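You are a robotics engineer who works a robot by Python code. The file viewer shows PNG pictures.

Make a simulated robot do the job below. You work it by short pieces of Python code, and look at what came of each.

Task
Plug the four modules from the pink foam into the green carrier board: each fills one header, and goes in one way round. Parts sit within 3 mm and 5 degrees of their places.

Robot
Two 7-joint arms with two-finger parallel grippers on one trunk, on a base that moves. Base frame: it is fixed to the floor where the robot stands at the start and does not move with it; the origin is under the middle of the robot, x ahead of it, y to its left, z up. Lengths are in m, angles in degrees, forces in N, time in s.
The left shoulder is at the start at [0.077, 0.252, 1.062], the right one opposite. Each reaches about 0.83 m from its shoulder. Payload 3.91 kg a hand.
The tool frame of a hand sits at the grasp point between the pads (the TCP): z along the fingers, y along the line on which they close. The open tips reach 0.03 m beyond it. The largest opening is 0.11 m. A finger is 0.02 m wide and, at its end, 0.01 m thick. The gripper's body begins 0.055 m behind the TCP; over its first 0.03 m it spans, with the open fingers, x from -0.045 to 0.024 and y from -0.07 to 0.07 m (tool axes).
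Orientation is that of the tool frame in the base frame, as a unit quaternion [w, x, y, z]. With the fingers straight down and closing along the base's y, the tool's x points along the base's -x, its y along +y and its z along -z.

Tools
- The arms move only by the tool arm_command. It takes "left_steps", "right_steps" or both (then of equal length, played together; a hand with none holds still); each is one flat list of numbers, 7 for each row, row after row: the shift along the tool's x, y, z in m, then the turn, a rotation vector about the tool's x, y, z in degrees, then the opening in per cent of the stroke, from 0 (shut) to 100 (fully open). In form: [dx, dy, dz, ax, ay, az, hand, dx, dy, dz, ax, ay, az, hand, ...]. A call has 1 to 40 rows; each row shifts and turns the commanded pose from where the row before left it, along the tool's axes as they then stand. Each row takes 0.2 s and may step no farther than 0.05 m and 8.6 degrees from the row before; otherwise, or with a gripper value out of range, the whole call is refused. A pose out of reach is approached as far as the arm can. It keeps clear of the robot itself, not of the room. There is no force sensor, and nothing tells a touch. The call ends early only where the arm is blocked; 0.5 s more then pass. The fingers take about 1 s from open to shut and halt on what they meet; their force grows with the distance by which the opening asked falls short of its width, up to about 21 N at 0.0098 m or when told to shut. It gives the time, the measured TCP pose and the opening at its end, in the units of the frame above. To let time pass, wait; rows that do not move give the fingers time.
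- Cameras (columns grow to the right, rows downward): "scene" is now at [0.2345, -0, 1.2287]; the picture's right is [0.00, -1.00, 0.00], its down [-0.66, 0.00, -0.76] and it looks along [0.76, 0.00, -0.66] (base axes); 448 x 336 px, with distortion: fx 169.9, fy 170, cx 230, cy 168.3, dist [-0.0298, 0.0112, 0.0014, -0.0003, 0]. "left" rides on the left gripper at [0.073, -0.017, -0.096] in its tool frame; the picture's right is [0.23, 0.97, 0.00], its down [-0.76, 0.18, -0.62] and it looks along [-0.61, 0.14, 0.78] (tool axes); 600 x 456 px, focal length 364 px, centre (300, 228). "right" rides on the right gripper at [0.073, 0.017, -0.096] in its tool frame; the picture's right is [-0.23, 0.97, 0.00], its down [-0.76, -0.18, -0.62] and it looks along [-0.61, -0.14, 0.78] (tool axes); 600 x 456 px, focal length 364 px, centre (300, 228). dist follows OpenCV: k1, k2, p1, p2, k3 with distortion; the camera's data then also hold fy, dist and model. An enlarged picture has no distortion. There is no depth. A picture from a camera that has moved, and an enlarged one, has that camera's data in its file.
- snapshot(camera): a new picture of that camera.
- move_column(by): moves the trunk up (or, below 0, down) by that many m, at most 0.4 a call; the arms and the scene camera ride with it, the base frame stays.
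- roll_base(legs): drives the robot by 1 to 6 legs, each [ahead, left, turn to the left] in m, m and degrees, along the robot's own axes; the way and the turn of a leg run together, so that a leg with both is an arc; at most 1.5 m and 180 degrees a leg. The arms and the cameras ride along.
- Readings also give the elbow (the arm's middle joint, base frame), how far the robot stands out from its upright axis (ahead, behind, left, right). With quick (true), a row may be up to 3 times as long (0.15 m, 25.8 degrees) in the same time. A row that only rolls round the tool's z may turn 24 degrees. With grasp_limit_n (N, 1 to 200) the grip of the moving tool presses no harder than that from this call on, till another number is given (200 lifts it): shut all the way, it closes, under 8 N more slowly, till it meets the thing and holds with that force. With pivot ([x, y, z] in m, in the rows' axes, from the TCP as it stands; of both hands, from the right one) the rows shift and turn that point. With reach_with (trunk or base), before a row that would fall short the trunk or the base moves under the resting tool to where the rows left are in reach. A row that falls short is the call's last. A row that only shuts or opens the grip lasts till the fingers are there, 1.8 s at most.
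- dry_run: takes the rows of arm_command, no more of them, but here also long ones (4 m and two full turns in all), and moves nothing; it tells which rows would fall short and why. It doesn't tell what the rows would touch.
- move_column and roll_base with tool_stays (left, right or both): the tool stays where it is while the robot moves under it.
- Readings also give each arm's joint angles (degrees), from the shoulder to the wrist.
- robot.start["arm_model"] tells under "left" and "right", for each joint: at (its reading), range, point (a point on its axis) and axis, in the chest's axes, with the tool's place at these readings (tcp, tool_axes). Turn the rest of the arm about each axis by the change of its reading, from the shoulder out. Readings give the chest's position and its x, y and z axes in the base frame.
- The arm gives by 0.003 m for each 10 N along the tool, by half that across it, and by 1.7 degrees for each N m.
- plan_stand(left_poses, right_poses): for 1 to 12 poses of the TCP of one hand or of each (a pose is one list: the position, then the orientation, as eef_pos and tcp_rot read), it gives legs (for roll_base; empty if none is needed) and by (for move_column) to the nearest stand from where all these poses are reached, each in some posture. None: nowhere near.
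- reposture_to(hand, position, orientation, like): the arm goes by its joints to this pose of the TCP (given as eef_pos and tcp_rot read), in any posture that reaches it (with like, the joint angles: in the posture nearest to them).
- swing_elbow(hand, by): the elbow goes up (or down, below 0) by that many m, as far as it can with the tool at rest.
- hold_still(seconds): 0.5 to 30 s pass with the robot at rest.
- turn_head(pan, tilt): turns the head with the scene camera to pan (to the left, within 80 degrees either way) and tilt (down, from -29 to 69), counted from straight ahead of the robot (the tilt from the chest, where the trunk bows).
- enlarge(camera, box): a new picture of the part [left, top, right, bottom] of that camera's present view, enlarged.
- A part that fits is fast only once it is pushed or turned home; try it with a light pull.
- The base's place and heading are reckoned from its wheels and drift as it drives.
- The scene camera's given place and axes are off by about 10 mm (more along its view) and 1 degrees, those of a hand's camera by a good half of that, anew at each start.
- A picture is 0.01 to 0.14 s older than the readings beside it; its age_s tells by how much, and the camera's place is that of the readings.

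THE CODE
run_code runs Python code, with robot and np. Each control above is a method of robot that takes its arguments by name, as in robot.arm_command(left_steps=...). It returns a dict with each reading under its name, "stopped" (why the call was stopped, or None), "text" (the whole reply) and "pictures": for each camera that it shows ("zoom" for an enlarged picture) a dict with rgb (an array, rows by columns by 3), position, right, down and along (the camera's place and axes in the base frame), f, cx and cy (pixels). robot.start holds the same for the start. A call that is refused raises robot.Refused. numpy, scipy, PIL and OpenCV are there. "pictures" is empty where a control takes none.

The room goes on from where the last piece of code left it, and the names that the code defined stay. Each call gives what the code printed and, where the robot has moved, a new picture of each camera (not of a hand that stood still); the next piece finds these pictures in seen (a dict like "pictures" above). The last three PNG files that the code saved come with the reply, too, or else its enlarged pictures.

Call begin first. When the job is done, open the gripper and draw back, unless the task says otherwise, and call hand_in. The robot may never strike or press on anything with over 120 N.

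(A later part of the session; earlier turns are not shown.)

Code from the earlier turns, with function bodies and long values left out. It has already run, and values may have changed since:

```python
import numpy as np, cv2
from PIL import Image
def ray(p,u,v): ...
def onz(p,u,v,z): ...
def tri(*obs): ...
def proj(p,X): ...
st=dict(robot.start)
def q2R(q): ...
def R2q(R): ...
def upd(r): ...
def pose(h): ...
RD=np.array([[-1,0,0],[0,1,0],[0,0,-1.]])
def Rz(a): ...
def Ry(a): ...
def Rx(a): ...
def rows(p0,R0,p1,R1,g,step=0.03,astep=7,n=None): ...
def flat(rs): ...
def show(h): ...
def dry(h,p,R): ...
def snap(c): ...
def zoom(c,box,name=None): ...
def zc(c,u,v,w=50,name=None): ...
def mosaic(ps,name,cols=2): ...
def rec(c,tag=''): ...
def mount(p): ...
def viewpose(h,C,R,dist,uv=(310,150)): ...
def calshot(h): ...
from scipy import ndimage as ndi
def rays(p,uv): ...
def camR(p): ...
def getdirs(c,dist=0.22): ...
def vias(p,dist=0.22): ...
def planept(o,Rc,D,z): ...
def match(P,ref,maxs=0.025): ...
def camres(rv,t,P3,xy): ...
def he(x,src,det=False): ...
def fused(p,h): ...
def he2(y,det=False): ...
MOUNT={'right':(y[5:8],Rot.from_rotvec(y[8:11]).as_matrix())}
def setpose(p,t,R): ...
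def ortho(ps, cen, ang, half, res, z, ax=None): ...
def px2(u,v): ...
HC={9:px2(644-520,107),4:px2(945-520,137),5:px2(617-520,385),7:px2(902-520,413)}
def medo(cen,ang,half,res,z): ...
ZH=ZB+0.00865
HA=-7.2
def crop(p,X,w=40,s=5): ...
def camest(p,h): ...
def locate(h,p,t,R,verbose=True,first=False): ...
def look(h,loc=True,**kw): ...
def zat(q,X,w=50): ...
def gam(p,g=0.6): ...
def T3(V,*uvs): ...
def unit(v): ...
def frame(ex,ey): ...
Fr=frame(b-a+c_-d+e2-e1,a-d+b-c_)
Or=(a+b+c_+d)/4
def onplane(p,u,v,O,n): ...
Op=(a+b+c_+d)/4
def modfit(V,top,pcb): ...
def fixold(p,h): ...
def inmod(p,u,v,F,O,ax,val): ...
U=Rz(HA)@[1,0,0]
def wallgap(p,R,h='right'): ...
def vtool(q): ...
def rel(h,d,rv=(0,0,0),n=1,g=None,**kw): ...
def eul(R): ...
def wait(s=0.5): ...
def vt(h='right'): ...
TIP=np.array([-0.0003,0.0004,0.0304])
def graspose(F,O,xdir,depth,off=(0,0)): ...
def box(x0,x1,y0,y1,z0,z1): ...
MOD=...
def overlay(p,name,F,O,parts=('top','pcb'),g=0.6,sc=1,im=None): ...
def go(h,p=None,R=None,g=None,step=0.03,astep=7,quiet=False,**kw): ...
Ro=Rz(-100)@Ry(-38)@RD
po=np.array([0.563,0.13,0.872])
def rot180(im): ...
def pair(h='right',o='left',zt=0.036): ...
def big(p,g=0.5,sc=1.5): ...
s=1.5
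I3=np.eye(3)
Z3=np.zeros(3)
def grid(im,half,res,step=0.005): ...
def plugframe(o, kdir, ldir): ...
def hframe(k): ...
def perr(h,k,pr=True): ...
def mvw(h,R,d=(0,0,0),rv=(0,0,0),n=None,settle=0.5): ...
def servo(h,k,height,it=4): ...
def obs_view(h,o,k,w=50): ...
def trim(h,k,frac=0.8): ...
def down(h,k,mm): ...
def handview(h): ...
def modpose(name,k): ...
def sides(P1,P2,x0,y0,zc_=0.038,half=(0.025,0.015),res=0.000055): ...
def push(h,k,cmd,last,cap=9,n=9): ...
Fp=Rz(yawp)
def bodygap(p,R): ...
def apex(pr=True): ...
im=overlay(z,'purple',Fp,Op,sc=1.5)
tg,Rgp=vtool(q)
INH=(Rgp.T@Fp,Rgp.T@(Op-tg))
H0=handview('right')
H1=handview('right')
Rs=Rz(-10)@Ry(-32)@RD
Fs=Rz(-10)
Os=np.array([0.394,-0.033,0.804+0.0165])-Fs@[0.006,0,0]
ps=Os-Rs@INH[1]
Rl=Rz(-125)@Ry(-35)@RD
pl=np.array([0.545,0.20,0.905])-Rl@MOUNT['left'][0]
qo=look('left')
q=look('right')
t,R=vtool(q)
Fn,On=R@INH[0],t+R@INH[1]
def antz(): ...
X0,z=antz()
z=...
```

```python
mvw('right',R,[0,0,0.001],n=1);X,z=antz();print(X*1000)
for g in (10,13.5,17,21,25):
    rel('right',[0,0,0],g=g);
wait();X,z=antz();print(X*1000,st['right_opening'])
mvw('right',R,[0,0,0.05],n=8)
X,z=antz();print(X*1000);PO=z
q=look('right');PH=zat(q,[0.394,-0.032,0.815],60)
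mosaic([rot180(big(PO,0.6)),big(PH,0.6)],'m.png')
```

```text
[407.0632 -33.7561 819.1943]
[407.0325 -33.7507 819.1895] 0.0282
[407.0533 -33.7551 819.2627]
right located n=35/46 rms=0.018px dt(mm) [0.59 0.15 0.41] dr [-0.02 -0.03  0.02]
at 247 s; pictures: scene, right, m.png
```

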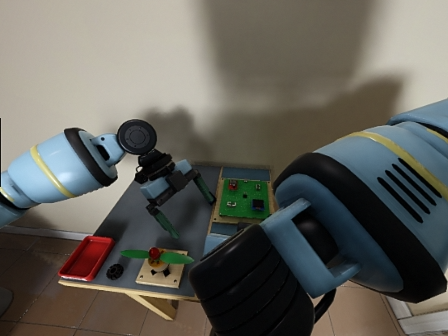

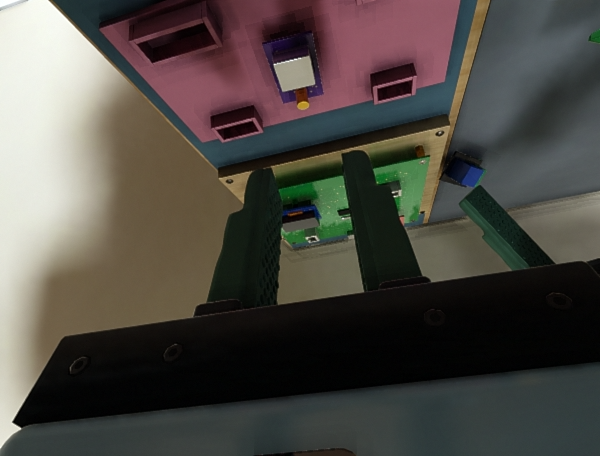

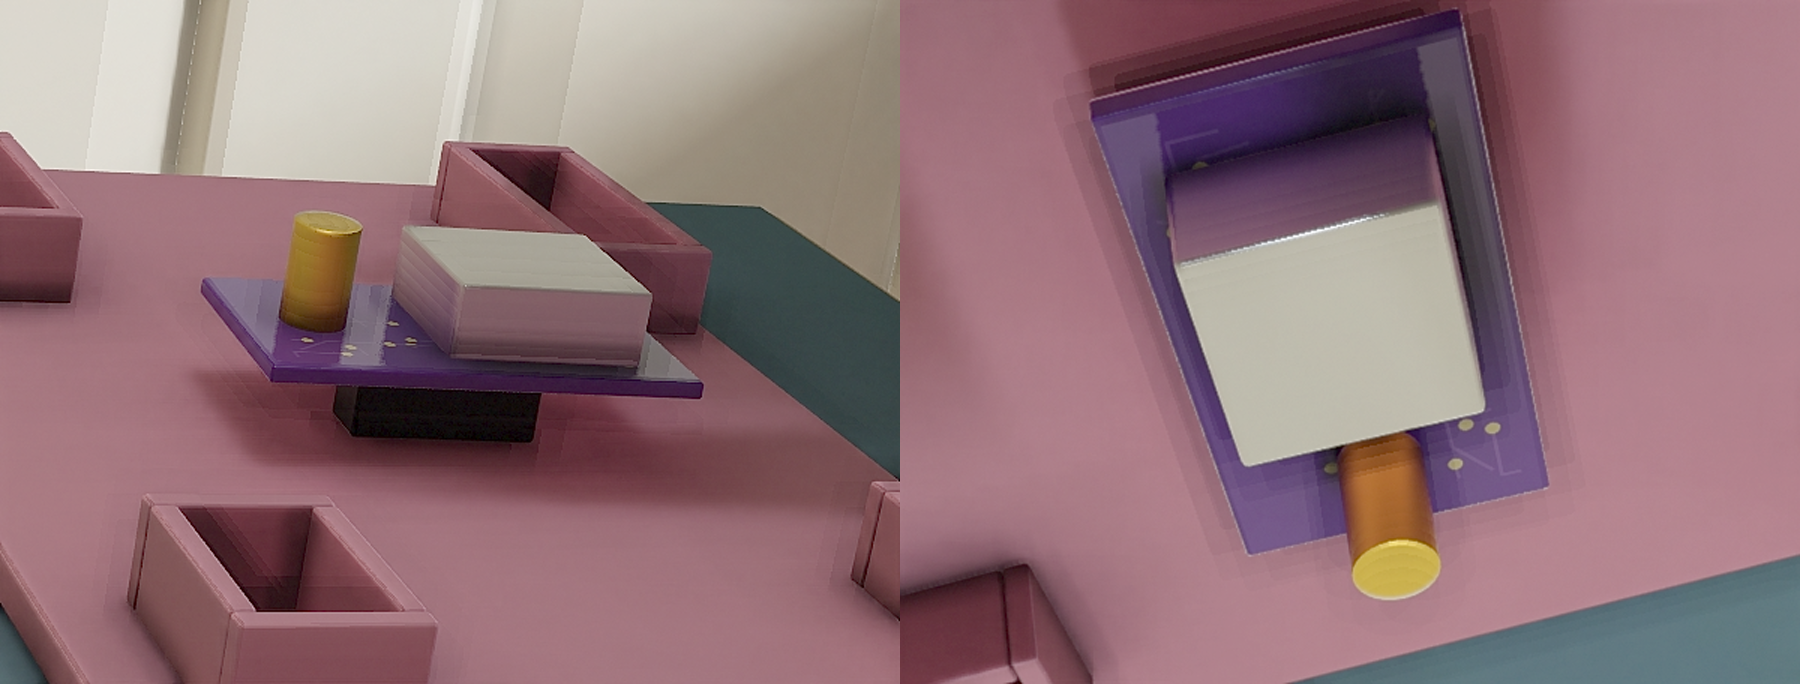

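```python
def ro(u,v): return ((900-u)/1.5,(684-v)/1.5)
def sc_(u,v): return (u/1.5,v/1.5)
V=[PO,PH]
a=T3(V,ro(651,294),sc_(537,205));b=T3(V,ro(462,288),sc_(586,411));c_=T3(V,ro(402,226),sc_(343,466));d=T3(V,ro(587,236),sc_(278,268))
A=T3(V,ro(703,385),sc_(562,26));B=T3(V,ro(273,369),sc_(649,487));C_=T3(V,ro(203,279),sc_(351,555))
Op2=(a+b+c_+d)/4;e=B-A;yaw2=np.degrees(np.arctan2(e[1],e[0]));Fp2=Rz(yaw2);print(Op2,yaw2)
go('left',[0.55,0.13,0.90],Ro);go('left',po,Ro)
go('right',[0.41,-0.04,0.93],Rz(-40)@RD,g=19.5)
go('right',[0.40,-0.04,0.92],Rz(-120)@RD)
pg2,Rg2=graspose(Fp2,Op2,Fp2[:,0],0.0058,(0.002,0));print(pg2,eul(Rg2))
go('right',pg2+[0,0,0.02],Rg2);wait()
q=look('right');z=zat(q,Op2+Fp2@[0.005,0,-0.003],80);Image.fromarray(overlay(z,'purple',Fp2,Op2,sc=1.5)).save('m.png')
t,R=vtool(q);print('tip in module',Fp2.T@(t+R@TIP-Op2),eul(R))
```

```text
[ 0.3808 -0.0219  0.8204] [0.07 0.07]
[ 0.3983 -0.0247  0.8202] [0.05 0.05]
[ 0.3954 -0.0404  0.8203] [0.01 0.01]
[ 0.3779 -0.037   0.8205] [0.17 0.17]
[ 0.3764 -0.0179  0.8133] [0.01 0.01]
[ 0.4154 -0.0247  0.8132] [0.07 0.07]
[ 0.4116 -0.046   0.8134] [0.01 0.01]
[ 0.3881 -0.031   0.8203] -9.932999690408677
left t 248.2 pos [0.5509 0.1297 0.8998] rot(vs down) [-100.23  -38.36    0.04] open 0.1097 J [107.4, 40.5, -69.9, 90.3, 109.3, -77.0, -54.3] stopped None
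left t 249.1 pos [0.5611 0.1309 0.871 ] rot(vs down) [-100.11  -37.88   -0.05] open 0.1097 J [105.2, 39.0, -70.4, 86.8, 107.6, -76.2, -57.4] stopped None
right t 251.0 pos [ 0.4099 -0.0421  0.9322] rot(vs down) [-40.13   0.01   0.36] open 0.0217 J [129.3, 22.0, -86.4, 114.3, -81.8, 92.8, -47.4] stopped None
right t 253.8 pos [ 0.3991 -0.0382  0.9187] rot(vs down) [-120.1    -0.21    0.14] open 0.0217 J [131.7, 21.5, -90.8, 116.1, -81.1, 88.8, 34.5] stopped None
[ 0.3904 -0.031   0.8449] [170.07   0.     0.  ]
right t 256.2 pos [ 0.3918 -0.0307  0.8648] rot(vs down) [170.36  -0.09   0.24] open 0.0217 J [130.4, 19.6, -99.0, 117.4, -86.0, 81.2, 106.6] stopped None
tip in module [0.0031 0.0011 0.0133] [170.38   0.04   0.2 ]
at 257 s; pictures: scene, right, left, m.png
```

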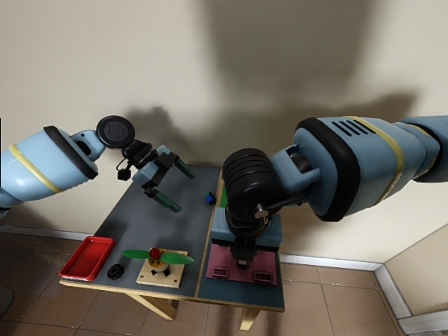

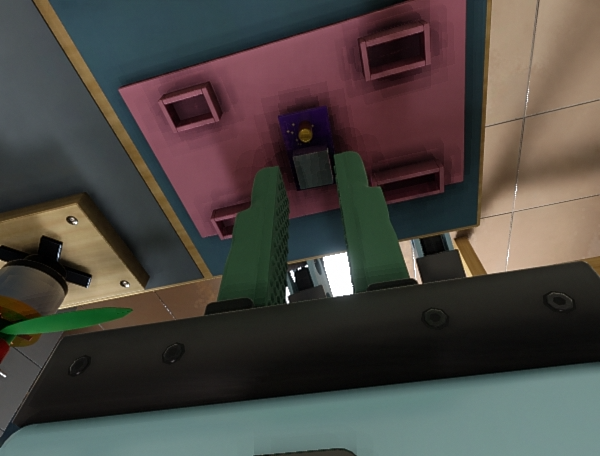

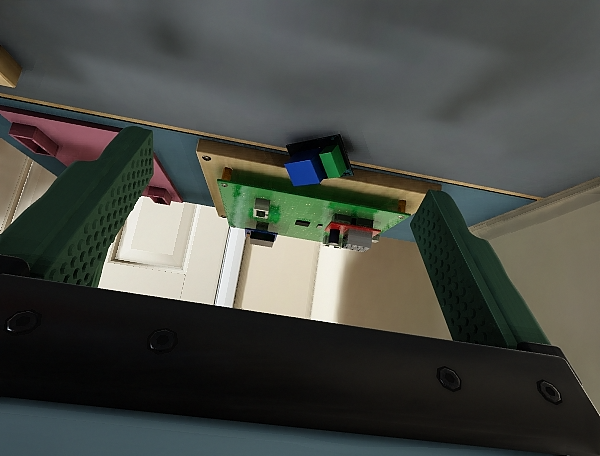

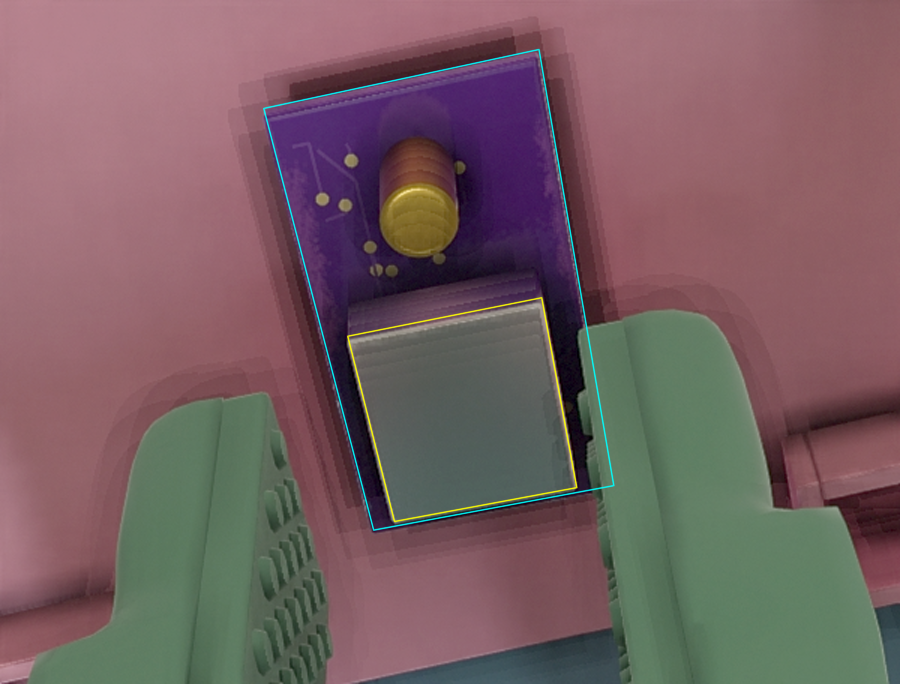

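```python
mvw('right',R,np.round(Fp2@np.array([-0.001,-0.0011,-0.018]),3),n=6)
q=look('right');z=zat(q,Op2+Fp2@[0.005,0,-0.003],80);Image.fromarray(overlay(z,'purple',Fp2,Op2,sc=1.5)).save('m.png');Pz=z
t,R=vtool(q);print('tip in module',Fp2.T@(t+R@TIP-Op2),eul(R));show('right')
qo=look('left');print(proj(qo,Op2))
```

```text
tip in module [ 0.0024 -0.0005 -0.0051] [170.5    0.04   0.18]
right t 258.7 pos [ 0.3908 -0.0313  0.8467] rot(vs down) [170.6    0.02   0.23] open 0.0217 J [128.6, 19.5, -100.5, 117.5, -88.5, 80.0, 106.8] stopped None
left located n=43/56 rms=0.036px dt(mm) [ 0.17 -0.69 -0.32] dr [-0.02  0.04 -0.13]
[ 96.5964 185.311 ]
at 259 s; pictures: scene, right, m.png
```

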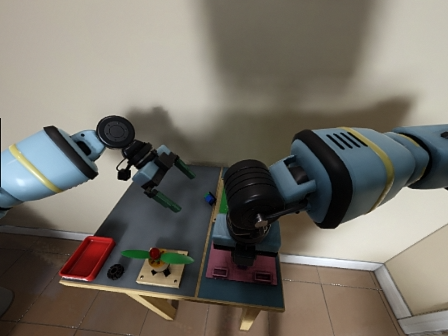

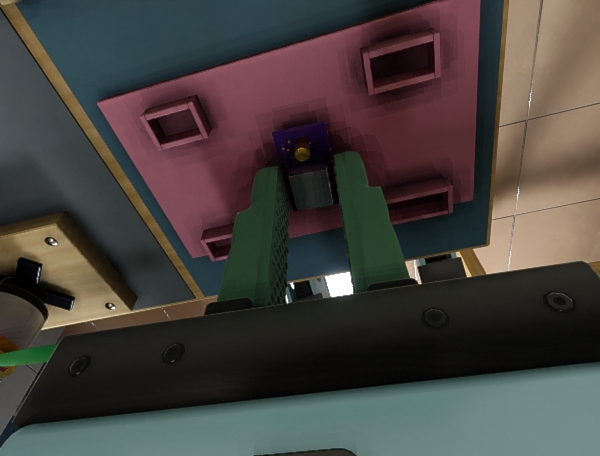

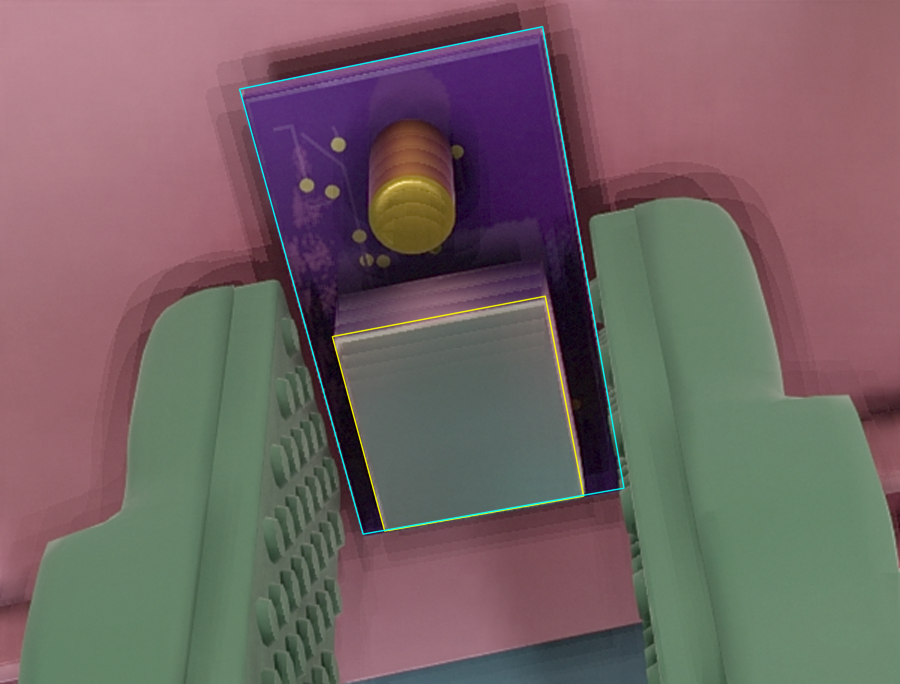

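```python
mvw('right',R,[0,0,-0.001])
rel('right',[0,0,0],g=0,grasp_limit_n=7);wait();show('right')
rel('right',[0,0,0],g=0,grasp_limit_n=200);wait();show('right')
assert 0.0135<st['right_opening']<0.0165
mvw('right',R,[0,0,0.05],n=6)
go('right',[0.48,-0.04,0.93],Rz(-130)@RD)
go('right',[0.54,-0.04,0.922],Rz(-100)@RD);wait()
P1=pair(zt=0.038)
go('right',[0.54,-0.04,0.922],Rz(-10)@RD);wait()
P2=pair(zt=0.038)
mosaic([big(P1['zo']),big(P2['zo'])],'m.png')
def own(P):
    z=zat(P['qh'],P['t']+P['R']@[0.008,0,0.03],75);return setpose(z,P['R'].T@(z['position']-P['t']),P['R'].T@camR(z))
TH=own(P2);Image.fromarray(big(TH,0.6,2)).save('m2.png')
```

```text
right t 261.2 pos [ 0.3903 -0.0313  0.8453] rot(vs down) [170.48   0.02   0.23] open 0.0155 J [128.5, 19.5, -100.6, 117.4, -88.7, 80.0, 106.8] stopped None
right t 262.4 pos [ 0.3903 -0.0314  0.8453] rot(vs down) [170.48   0.02   0.23] open 0.0151 J [128.5, 19.5, -100.6, 117.5, -88.7, 80.0, 106.8] stopped None
right t 266.8 pos [ 0.4795 -0.0402  0.9296] rot(vs down) [-130.2     0.36    0.04] open 0.0151 J [131.2, 20.1, -91.0, 100.0, -81.5, 90.4, 30.0] stopped None
right t 268.2 pos [ 0.5401 -0.0399  0.9215] rot(vs down) [-99.98   0.03  -0.57] open 0.0151 J [128.5, 16.2, -90.2, 84.8, -83.7, 92.1, -11.3] stopped None
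right located n=128/150 rms=0.013px dt(mm) [-0.2   0.39  0.25] dr [-0.09  0.02 -0.02]
left located n=40/52 rms=0.039px dt(mm) [ 0.21 -0.73 -0.31] dr [-0.02  0.05 -0.13]
right t 271.7 pos [ 0.5401 -0.0398  0.9211] rot(vs down) [-9.75 -0.5  -0.42] open 0.0151 J [126.3, 16.0, -88.0, 85.2, -86.7, 93.8, -100.9] stopped None
right located n=94/120 rms=0.017px dt(mm) [ 0.04  0.24 -0.1 ] dr [-0.03  0.03 -0.04]
left located n=32/40 rms=0.043px dt(mm) [-0.15 -0.67 -1.01] dr [-0.03  0.04 -0.13]
at 272 s; pictures: scene, right, m.png, m2.png
```

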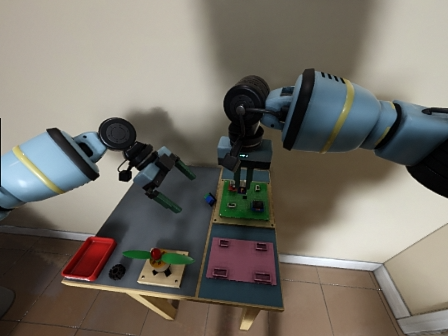

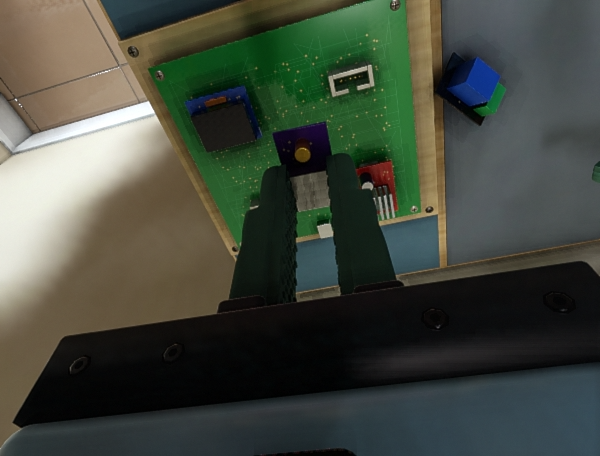

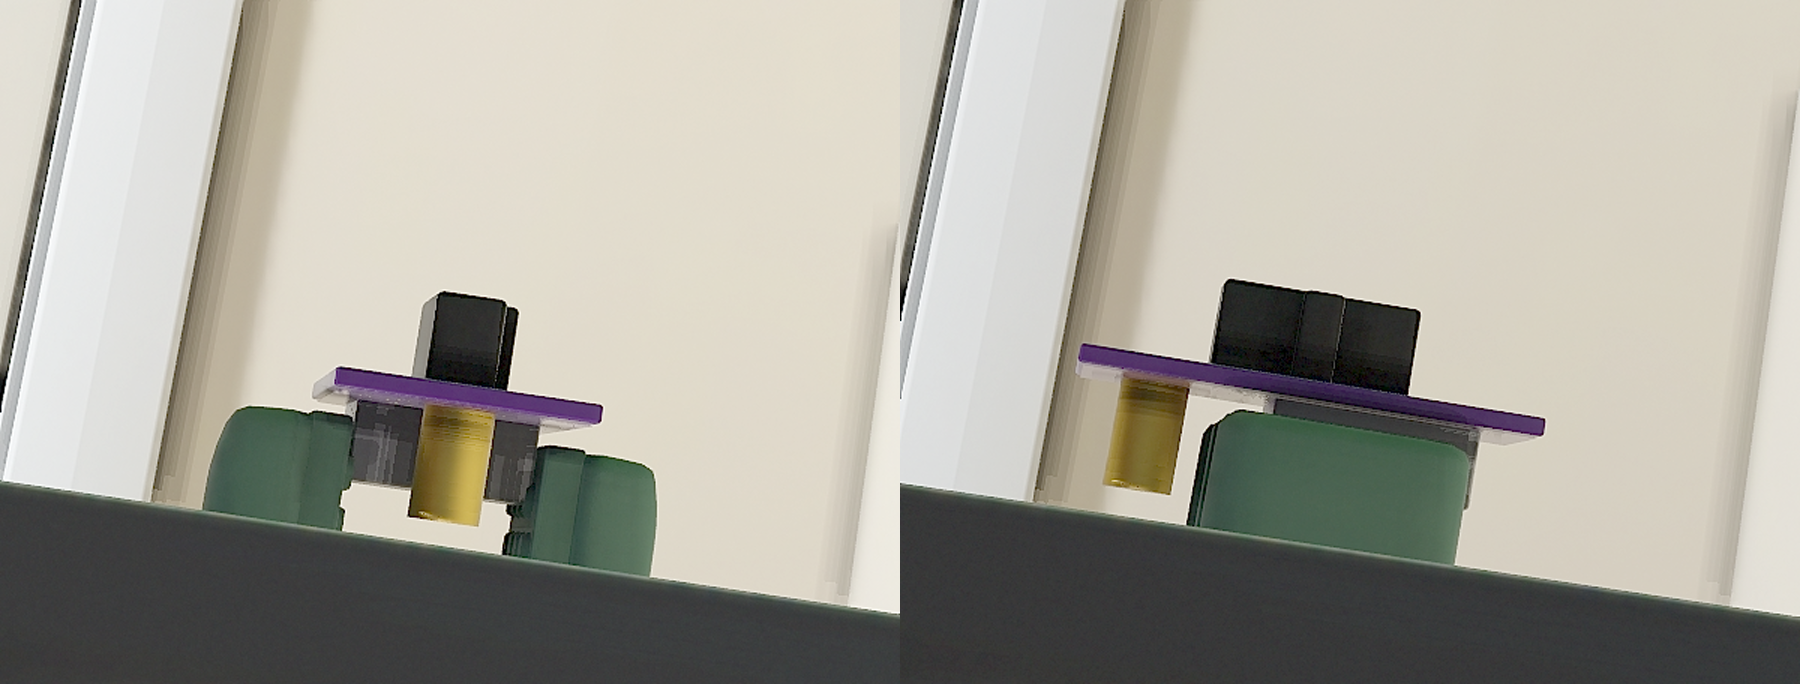

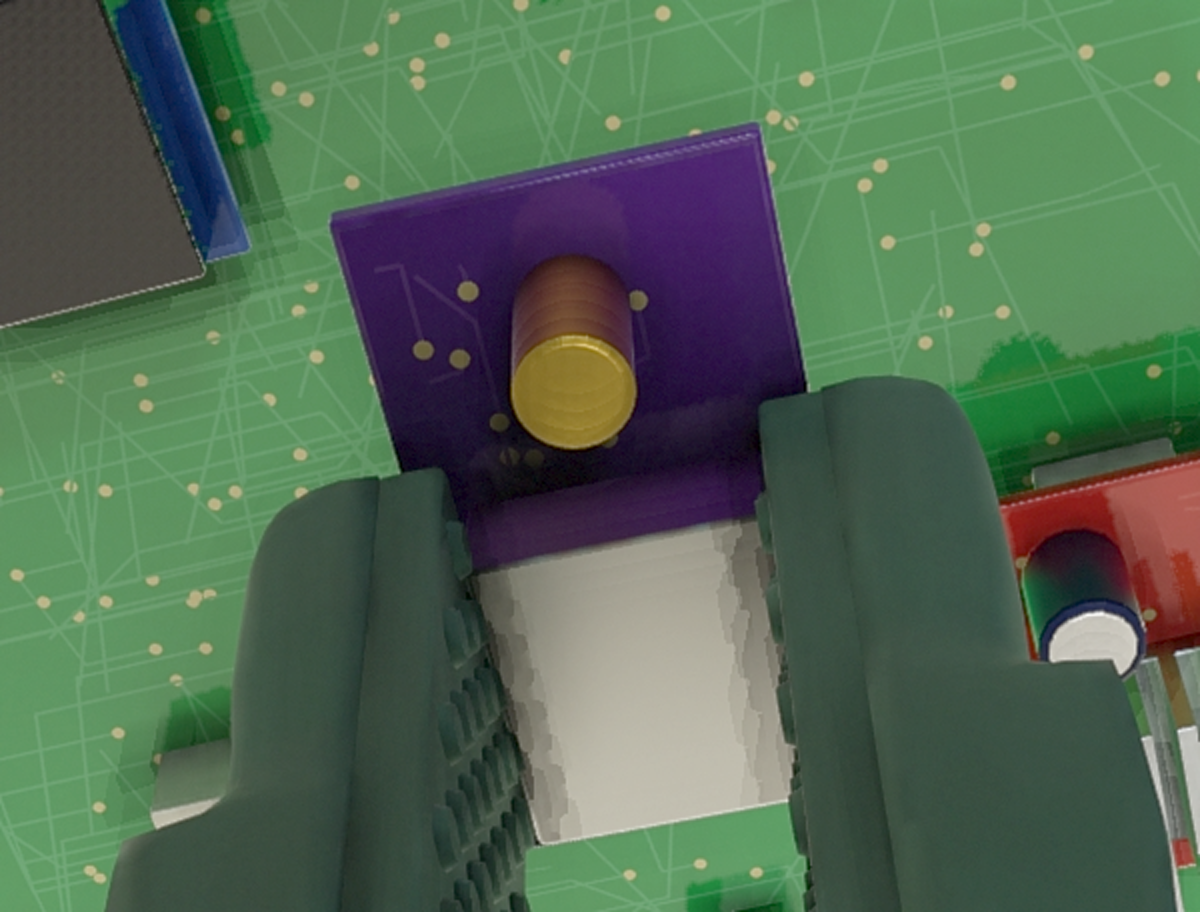

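```python
V=[P1['to'],P2['to']]
X=T3(V,(507/s,300/s),(326/s,278/s));Y=T3(V,(603/s,404/s),(182/s,343/s))
print(inmod(V[0],439/s,291/s,I3,Z3,0,X[0]),inmod(V[1],521/s,310/s,I3,Z3,1,X[1]),inmod(V[0],337/s,366/s,I3,Z3,0,Y[0]),inmod(V[1],646/s,418/s,I3,Z3,1,Y[1]))
print(inmod(TH,331/2,215/2,I3,Z3,2,Y[2]),inmod(TH,757/2,123/2,I3,Z3,2,Y[2]),inmod(TH,760/2,135/2,I3,Z3,2,Y[2]-0.0016),inmod(TH,807/2,391/2,I3,Z3,2,Y[2]-0.0016),inmod(TH,331/2,226/2,I3,Z3,2,Y[2]-0.0016),inmod(TH,402/2,472/2,I3,Z3,2,Y[2]-0.0016))
mosaic(sides(P1,P2,X[0],X[1],0.035),'m.png');print(P1['qo']['t'],P2['qo']['t'])
```

```text
[0.0116 0.003  0.0413] [0.02 0.02]
[0.0228 0.011  0.0334] [0.03 0.03]
[11.64 -2.79 41.25] [-5.65  3.03 41.41] [ 22.8  -10.78  33.29] [-16.95  11.03  33.51]
[ 22.53 -10.72  33.39] [22.61 11.01 33.39] [22.65 11.07 31.79] [ 8.54 11.06 31.79] [ 22.64 -10.59  31.79] [  8.52 -10.56  31.79]
[0.5678 0.2529 0.9016] [0.5678 0.2529 0.9016]
at 272 s; pictures: m.png
```

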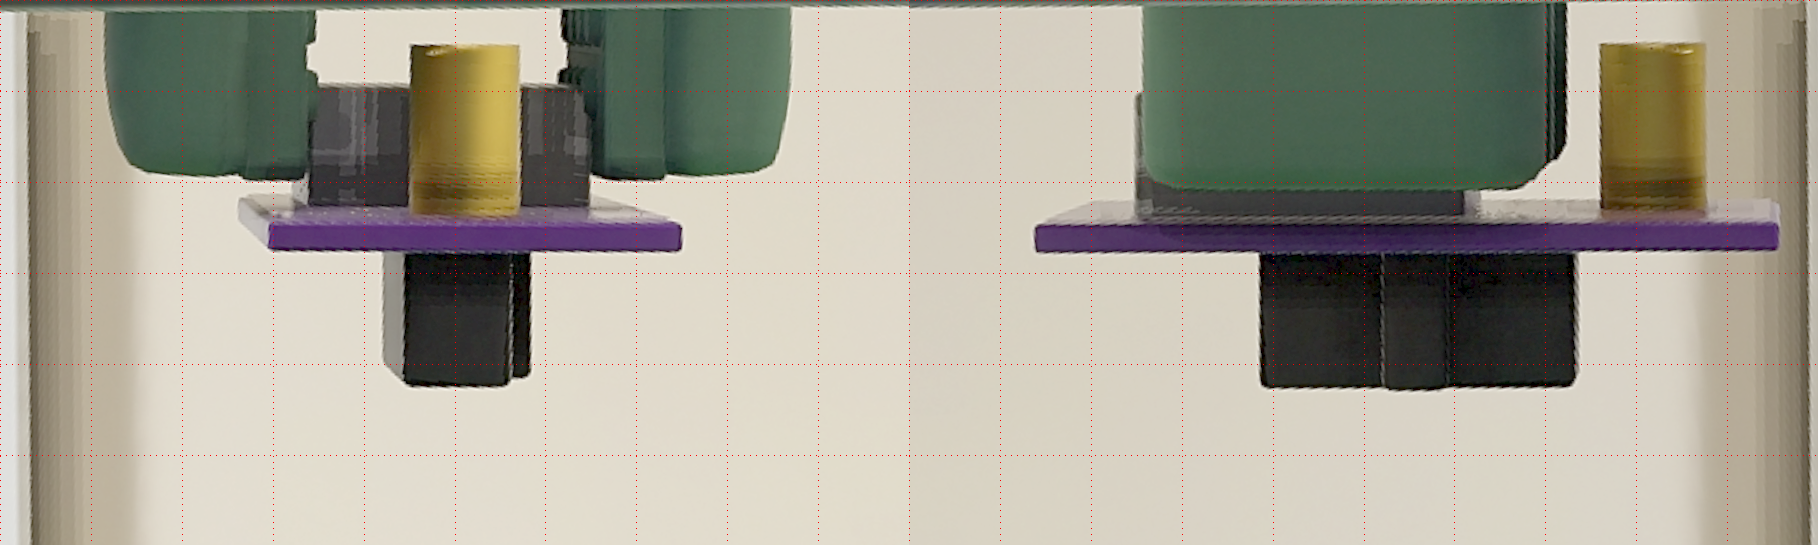

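```python
PL=plugframe([2.93,0.16,41.3],[0.0,21.8,0.08],[39.7,0,-0.12])
go('right',[0.53,-0.015,0.905],Rz(HA-90)@RD);wait()
servo('right',5,0.015,1);servo('right',5,0.003,3);show('right')
z,im=obs_view('right','left',5);Image.fromarray(rot180(im)).save('m.png')
```

```text
right t 275.1 pos [ 0.5305 -0.016   0.9048] rot(vs down) [-97.54  -0.08   0.09] open 0.0151 J [125.7, 13.1, -90.1, 84.9, -86.4, 91.1, -10.7] stopped None
t=275.6 plug key,long [2.15 0.82] height 33.72  rot(key,long,down) [ 0.15 -0.27  0.13]  base xy [ 2.03 -1.08]
t=276.9 plug key,long [-0.3  -0.04] height 15.25  rot(key,long,down) [ 0.15 -0.26  0.1 ]  base xy [-0.29  0.07]
t=276.9 plug key,long [-0.3  -0.04] height 15.25  rot(key,long,down) [ 0.15 -0.26  0.1 ]  base xy [-0.29  0.07]
t=278.1 plug key,long [-0.35  0.15] height 3.25  rot(key,long,down) [ 0.16 -0.27  0.1 ]  base xy [-0.36 -0.11]
t=278.9 plug key,long [-0.26  0.27] height 3.26  rot(key,long,down) [-0.28  0.28 -0.4 ]  base xy [-0.29 -0.23]
t=279.8 plug key,long [-0.26  0.25] height 3.22  rot(key,long,down) [-0.29  0.29  0.09]  base xy [-0.29 -0.21]
right t 279.8 pos [ 0.5268 -0.0144  0.8754] rot(vs down) [-97.3   -0.37   0.59] open 0.0151 J [123.3, 12.9, -91.9, 85.9, -89.2, 88.8, -9.8] stopped None
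at 280 s; pictures: scene, right, m.png
```

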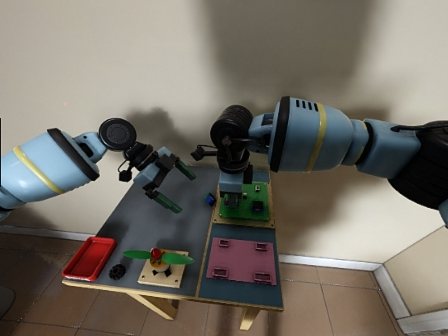

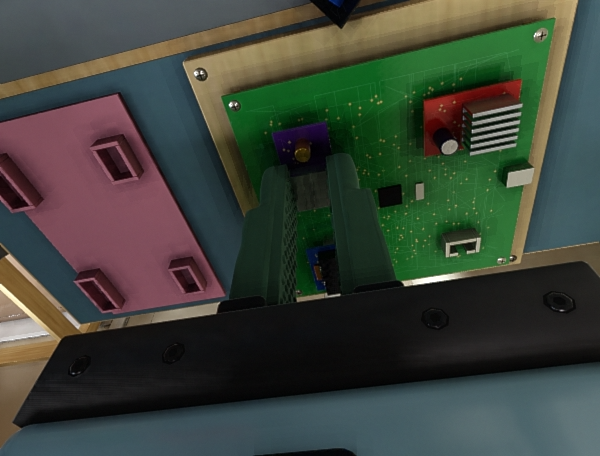

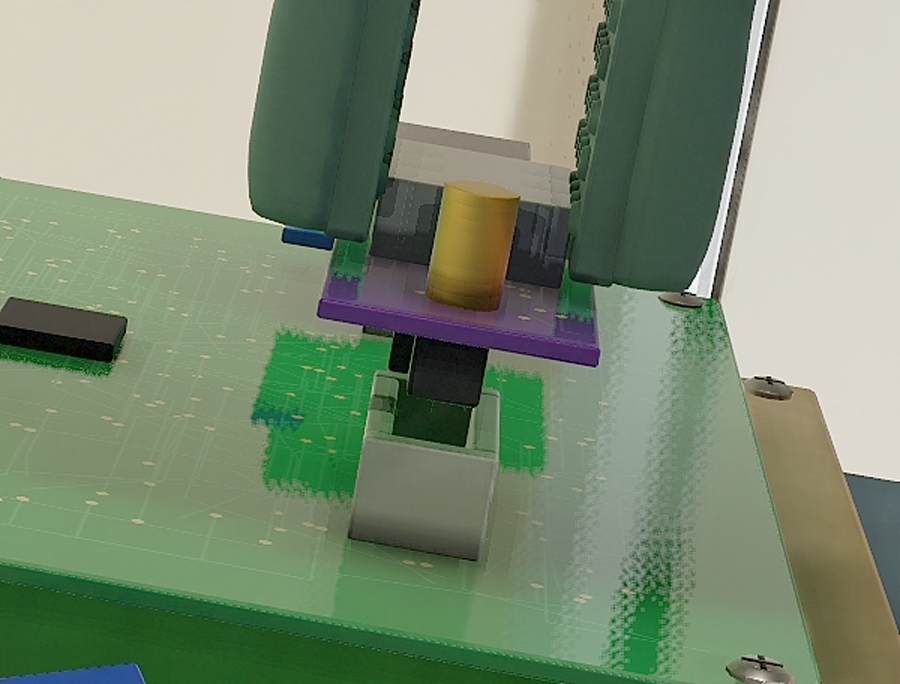

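```python
H0=handview('right')
t,R=vt('right');mvw('right',R,rv=hframe(5)@[0.5,0.5,0]);perr('right',5)
t,R,d,rv=down('right',5,2)
z,im=obs_view('right','left',5);Image.fromarray(rot180(im)).save('m.png')
```

```text
t=280.8 plug key,long [ 0.34 -0.21] height 3.30  rot(key,long,down) [0.55 0.7  0.08]  base xy [0.36 0.16]
t=282.0 plug key,long [ 0.4  -0.17] height 1.26  rot(key,long,down) [0.56 0.7  0.08]  base xy [0.42 0.12]
at 282 s; pictures: scene, m.png
```

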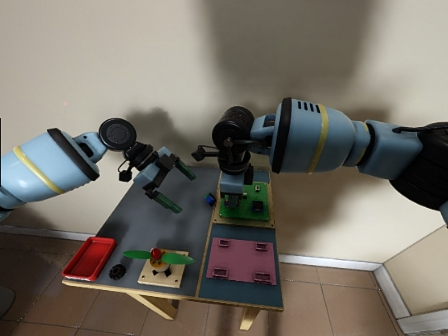

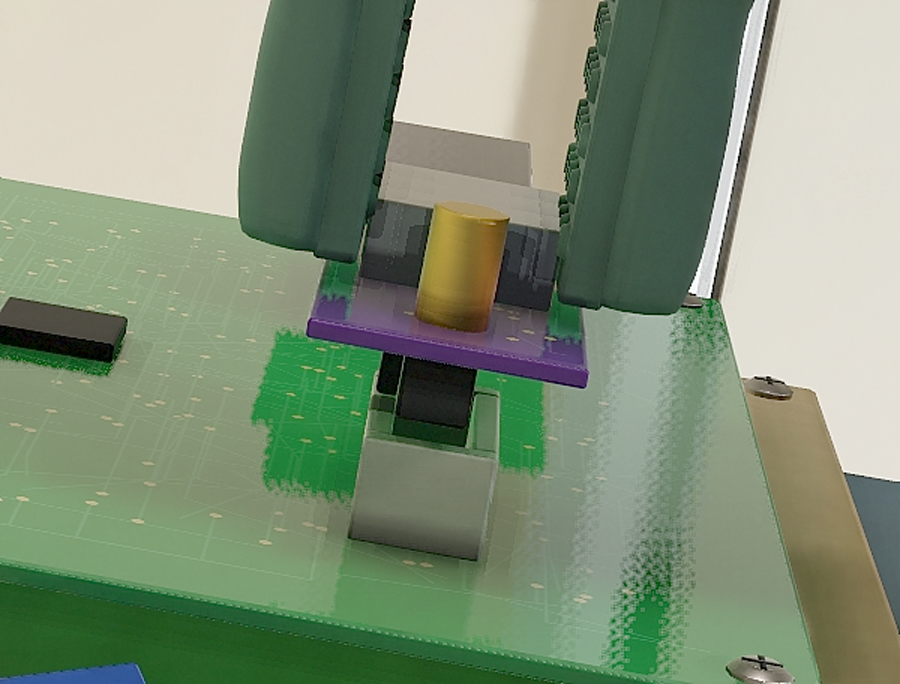

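```python
t,R=vt('right');mvw('right',R,rv=hframe(5)@[0,-0.5,0]);t,R,d,rv=perr('right',5)
cmd=d[2]*1000
for i in range(3):
    if np.abs(hframe(5).T@d)[:2].max()>0.00036: print('off centre');break
    t,R,d,rv=down('right',5,1);cmd-=1
print('cmd',cmd)
z,im=obs_view('right','left',5);H1=handview('right')
mosaic([rot180(im),big((H0['rgb']//2+H1['rgb']//2),0.6)],'m.png')
```

```text
t=282.9 plug key,long [ 0.24 -0.19] height 1.23  rot(key,long,down) [0.49 0.19 0.08]  base xy [0.26 0.16]
t=283.9 plug key,long [-0.01 -0.31] height 0.47  rot(key,long,down) [0.51 0.15 0.07]  base xy [0.03 0.31]
t=285.0 plug key,long [-0.02 -0.33] height -0.07  rot(key,long,down) [0.5  0.21 0.08]  base xy [0.02 0.33]
t=286.2 plug key,long [-0.04 -0.33] height -0.56  rot(key,long,down) [0.51 0.24 0.08]  base xy [0.   0.33]
cmd -1.7659621999408488
at 286 s; pictures: scene, m.png
```

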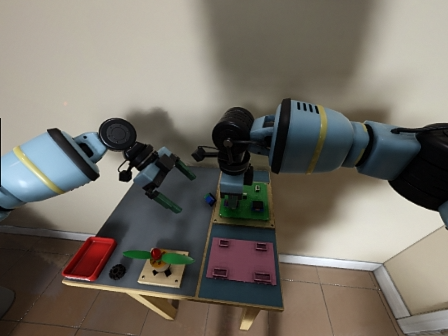

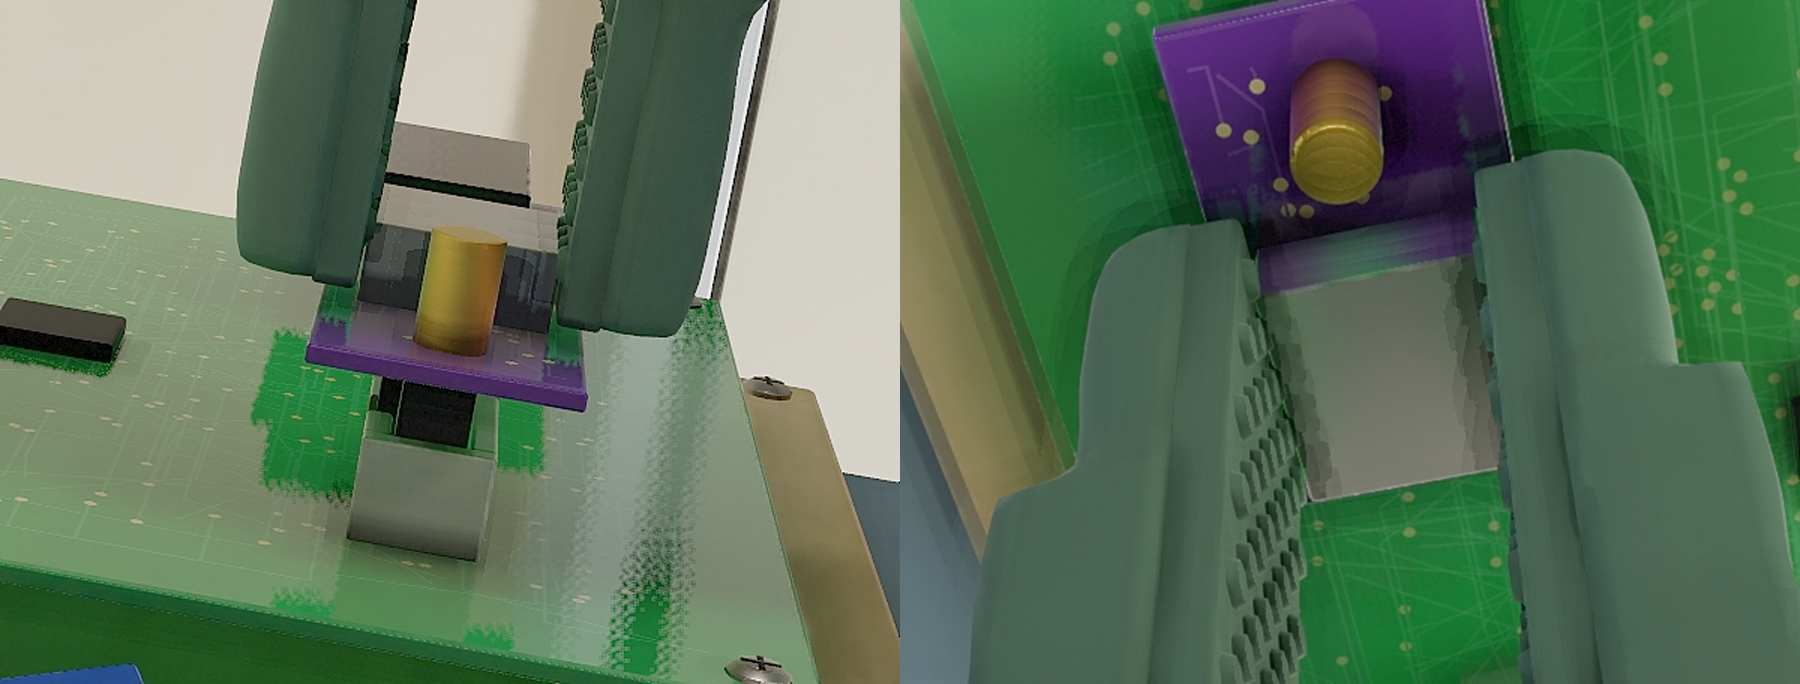

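```python
cmd,hh=push('right',5,cmd,-0.56)
z,im=obs_view('right','left',5);H1=handview('right')
mosaic([rot180(im),big((H0['rgb']//2+H1['rgb']//2),0.6)],'m.png')
```

```text
t=287.4 plug key,long [-0.03 -0.41] height -1.47  rot(key,long,down) [0.55 0.29 0.08]  base xy [0.02 0.41]
  cmd -3.8 lag 2.3
t=288.5 plug key,long [-0.02 -0.34] height -2.00  rot(key,long,down) [0.54 0.34 0.08]  base xy [0.02 0.34]
  cmd -5.8 lag 3.8
t=289.6 plug key,long [-0.02 -0.33] height -2.92  rot(key,long,down) [0.56 0.38 0.08]  base xy [0.02 0.33]
  cmd -7.8 lag 4.8
t=290.7 plug key,long [-0.02 -0.36] height -3.67  rot(key,long,down) [0.59 0.43 0.08]  base xy [0.02 0.36]
  cmd -9.8 lag 6.1
t=292.1 plug key,long [-0.01 -0.35] height -7.19  rot(key,long,down) [0.57 0.37 0.09]  base xy [0.03 0.35]
  cmd -11.8 lag 4.6
t=293.1 plug key,long [-0.   -0.36] height -7.73  rot(key,long,down) [0.56 0.38 0.09]  base xy [0.04 0.35]
  cmd -13.8 lag 6.0
t=294.1 plug key,long [-0.   -0.36] height -7.82  rot(key,long,down) [0.55 0.45 0.1 ]  base xy [0.04 0.35]
  cmd -15.8 lag 7.9
at 294 s; pictures: scene, right, m.png
```

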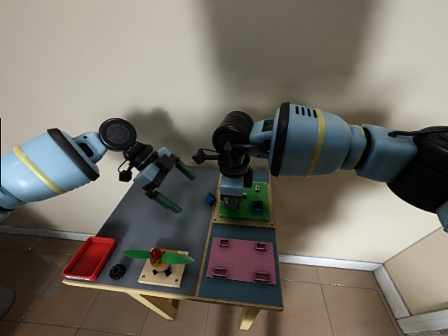

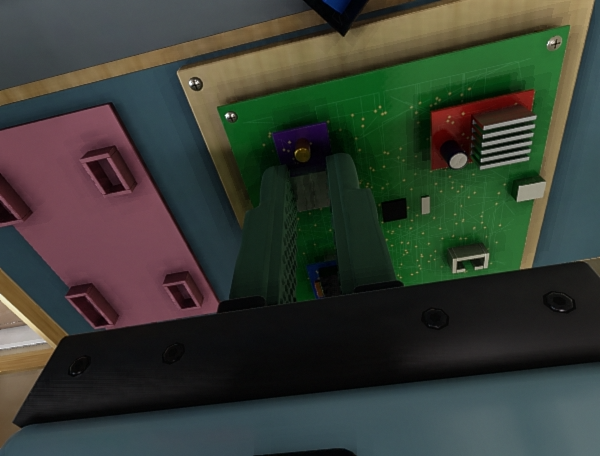

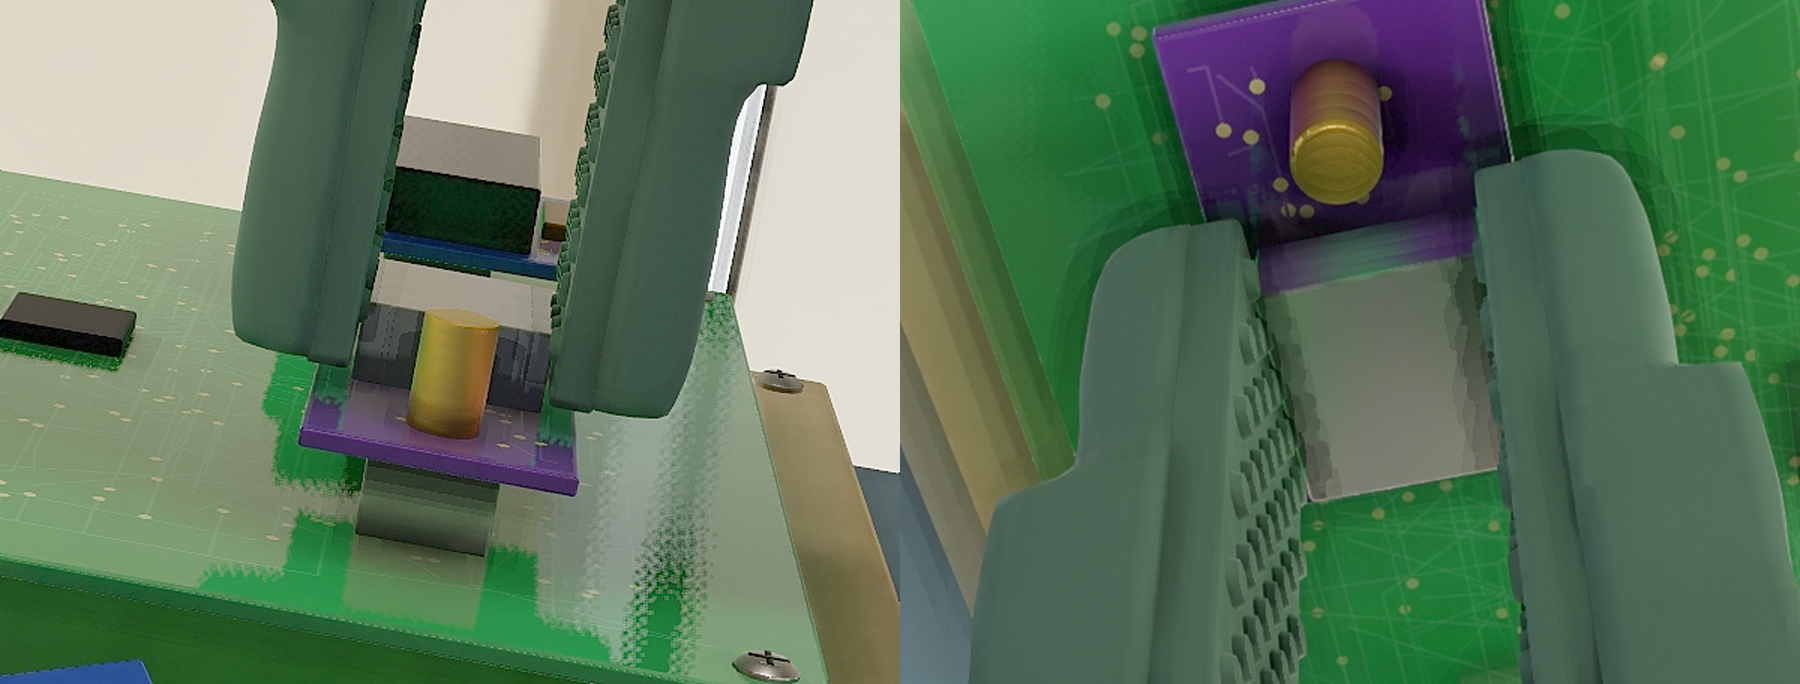

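```python
down('right',5,-8);t,R,d,rv=down('right',5,-1)
assert d[2]<-0.0075
down('right',5,1)
rel('right',[0,0,0],g=25);wait()
t,R=vt('right');mvw('right',R,[0,0,0.05])
qo=look('left');z=zat(qo,np.r_[HC[5],ZH+0.004]);q=look('right');z2=zat(q,np.r_[HC[5],ZH+0.004],70)
F,O=modpose('purple',5)
mosaic([rot180(overlay(z,'purple',F,O,sc=1.5)),overlay(z2,'purple',F,O,sc=1.5)],'m.png')
go('right',[0.48,-0.15,0.96],Rz(-30)@RD,g=0)
Rr=Rz(33)@Ry(-35)@RD;pr=np.array([0.33,-0.29,0.915])-Rr@MOUNT['right'][0]
go('right',pr+[0,0,0.05],Rr)
go('left',[0.54,0.11,0.94],Rz(-60)@Ry(-10)@RD,g=19)
go('left',[0.53,0.07,0.93],Rz(10)@RD)
pl4=np.r_[HC[4],ZH+0.04]-U*0.003
dry('left',pl4+[0,0,0.02],Rz(HA)@RD);dry('left',pl4-[0,0,0.01],Rz(HA)@RD)
TIPL=np.array([0,0,0.0304])
prl,Rrl=graspose(Fr,Or,-Fr[:,0],0.008);print(prl,eul(Rrl));dry('left',prl-Rrl[:,2]*0.04,Rrl);dry('left',prl,Rrl)
```

```text
t=296.4 plug key,long [-0.01 -0.35] height -7.83  rot(key,long,down) [0.42 0.2  0.07]  base xy [0.03 0.35]
t=297.4 plug key,long [-0.01 -0.35] height -7.83  rot(key,long,down) [0.4  0.15 0.07]  base xy [0.04 0.35]
t=298.5 plug key,long [-0.01 -0.35] height -7.83  rot(key,long,down) [0.41 0.16 0.07]  base xy [0.03 0.34]
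left located n=20/28 rms=0.047px dt(mm) [-0.2 -0.9  0. ] dr [ 0.1  -0.06  0.02]
right located n=106/120 rms=0.019px dt(mm) [ 0.33  0.78 -0.77] dr [ 0.    0.09 -0.01]
right t 303.8 pos [ 0.4802 -0.1499  0.958 ] rot(vs down) [-30.02   0.36   0.02] open 0.0 J [129.1, 36.9, -83.4, 107.7, -81.1, 98.5, -78.3] stopped None
right t 306.5 pos [ 0.4431 -0.232   0.9265] rot(vs down) [ 33.23 -35.05  -0.64] open 0.0 J [116.2, 72.5, -81.8, 139.7, -110.1, 64.9, -141.6] stopped None
left t 308.2 pos [0.54   0.1072 0.9402] rot(vs down) [-59.73 -10.12   0.12] open 0.0215 J [124.5, 32.0, -82.0, 98.3, 92.0, -88.8, 7.0] stopped None
left t 310.8 pos [0.528  0.0711 0.9305] rot(vs down) [ 9.98  0.01 -0.11] open 0.0215 J [125.3, 21.7, -85.5, 91.2, 93.3, -95.6, 79.8] stopped None
every row is in reach
every row is in reach
[0.5501 0.0661 0.8388] [ 35.62  -0.15 -37.23]
every row is in reach
every row is in reach
at 311 s; pictures: scene, right, left, m.png
```

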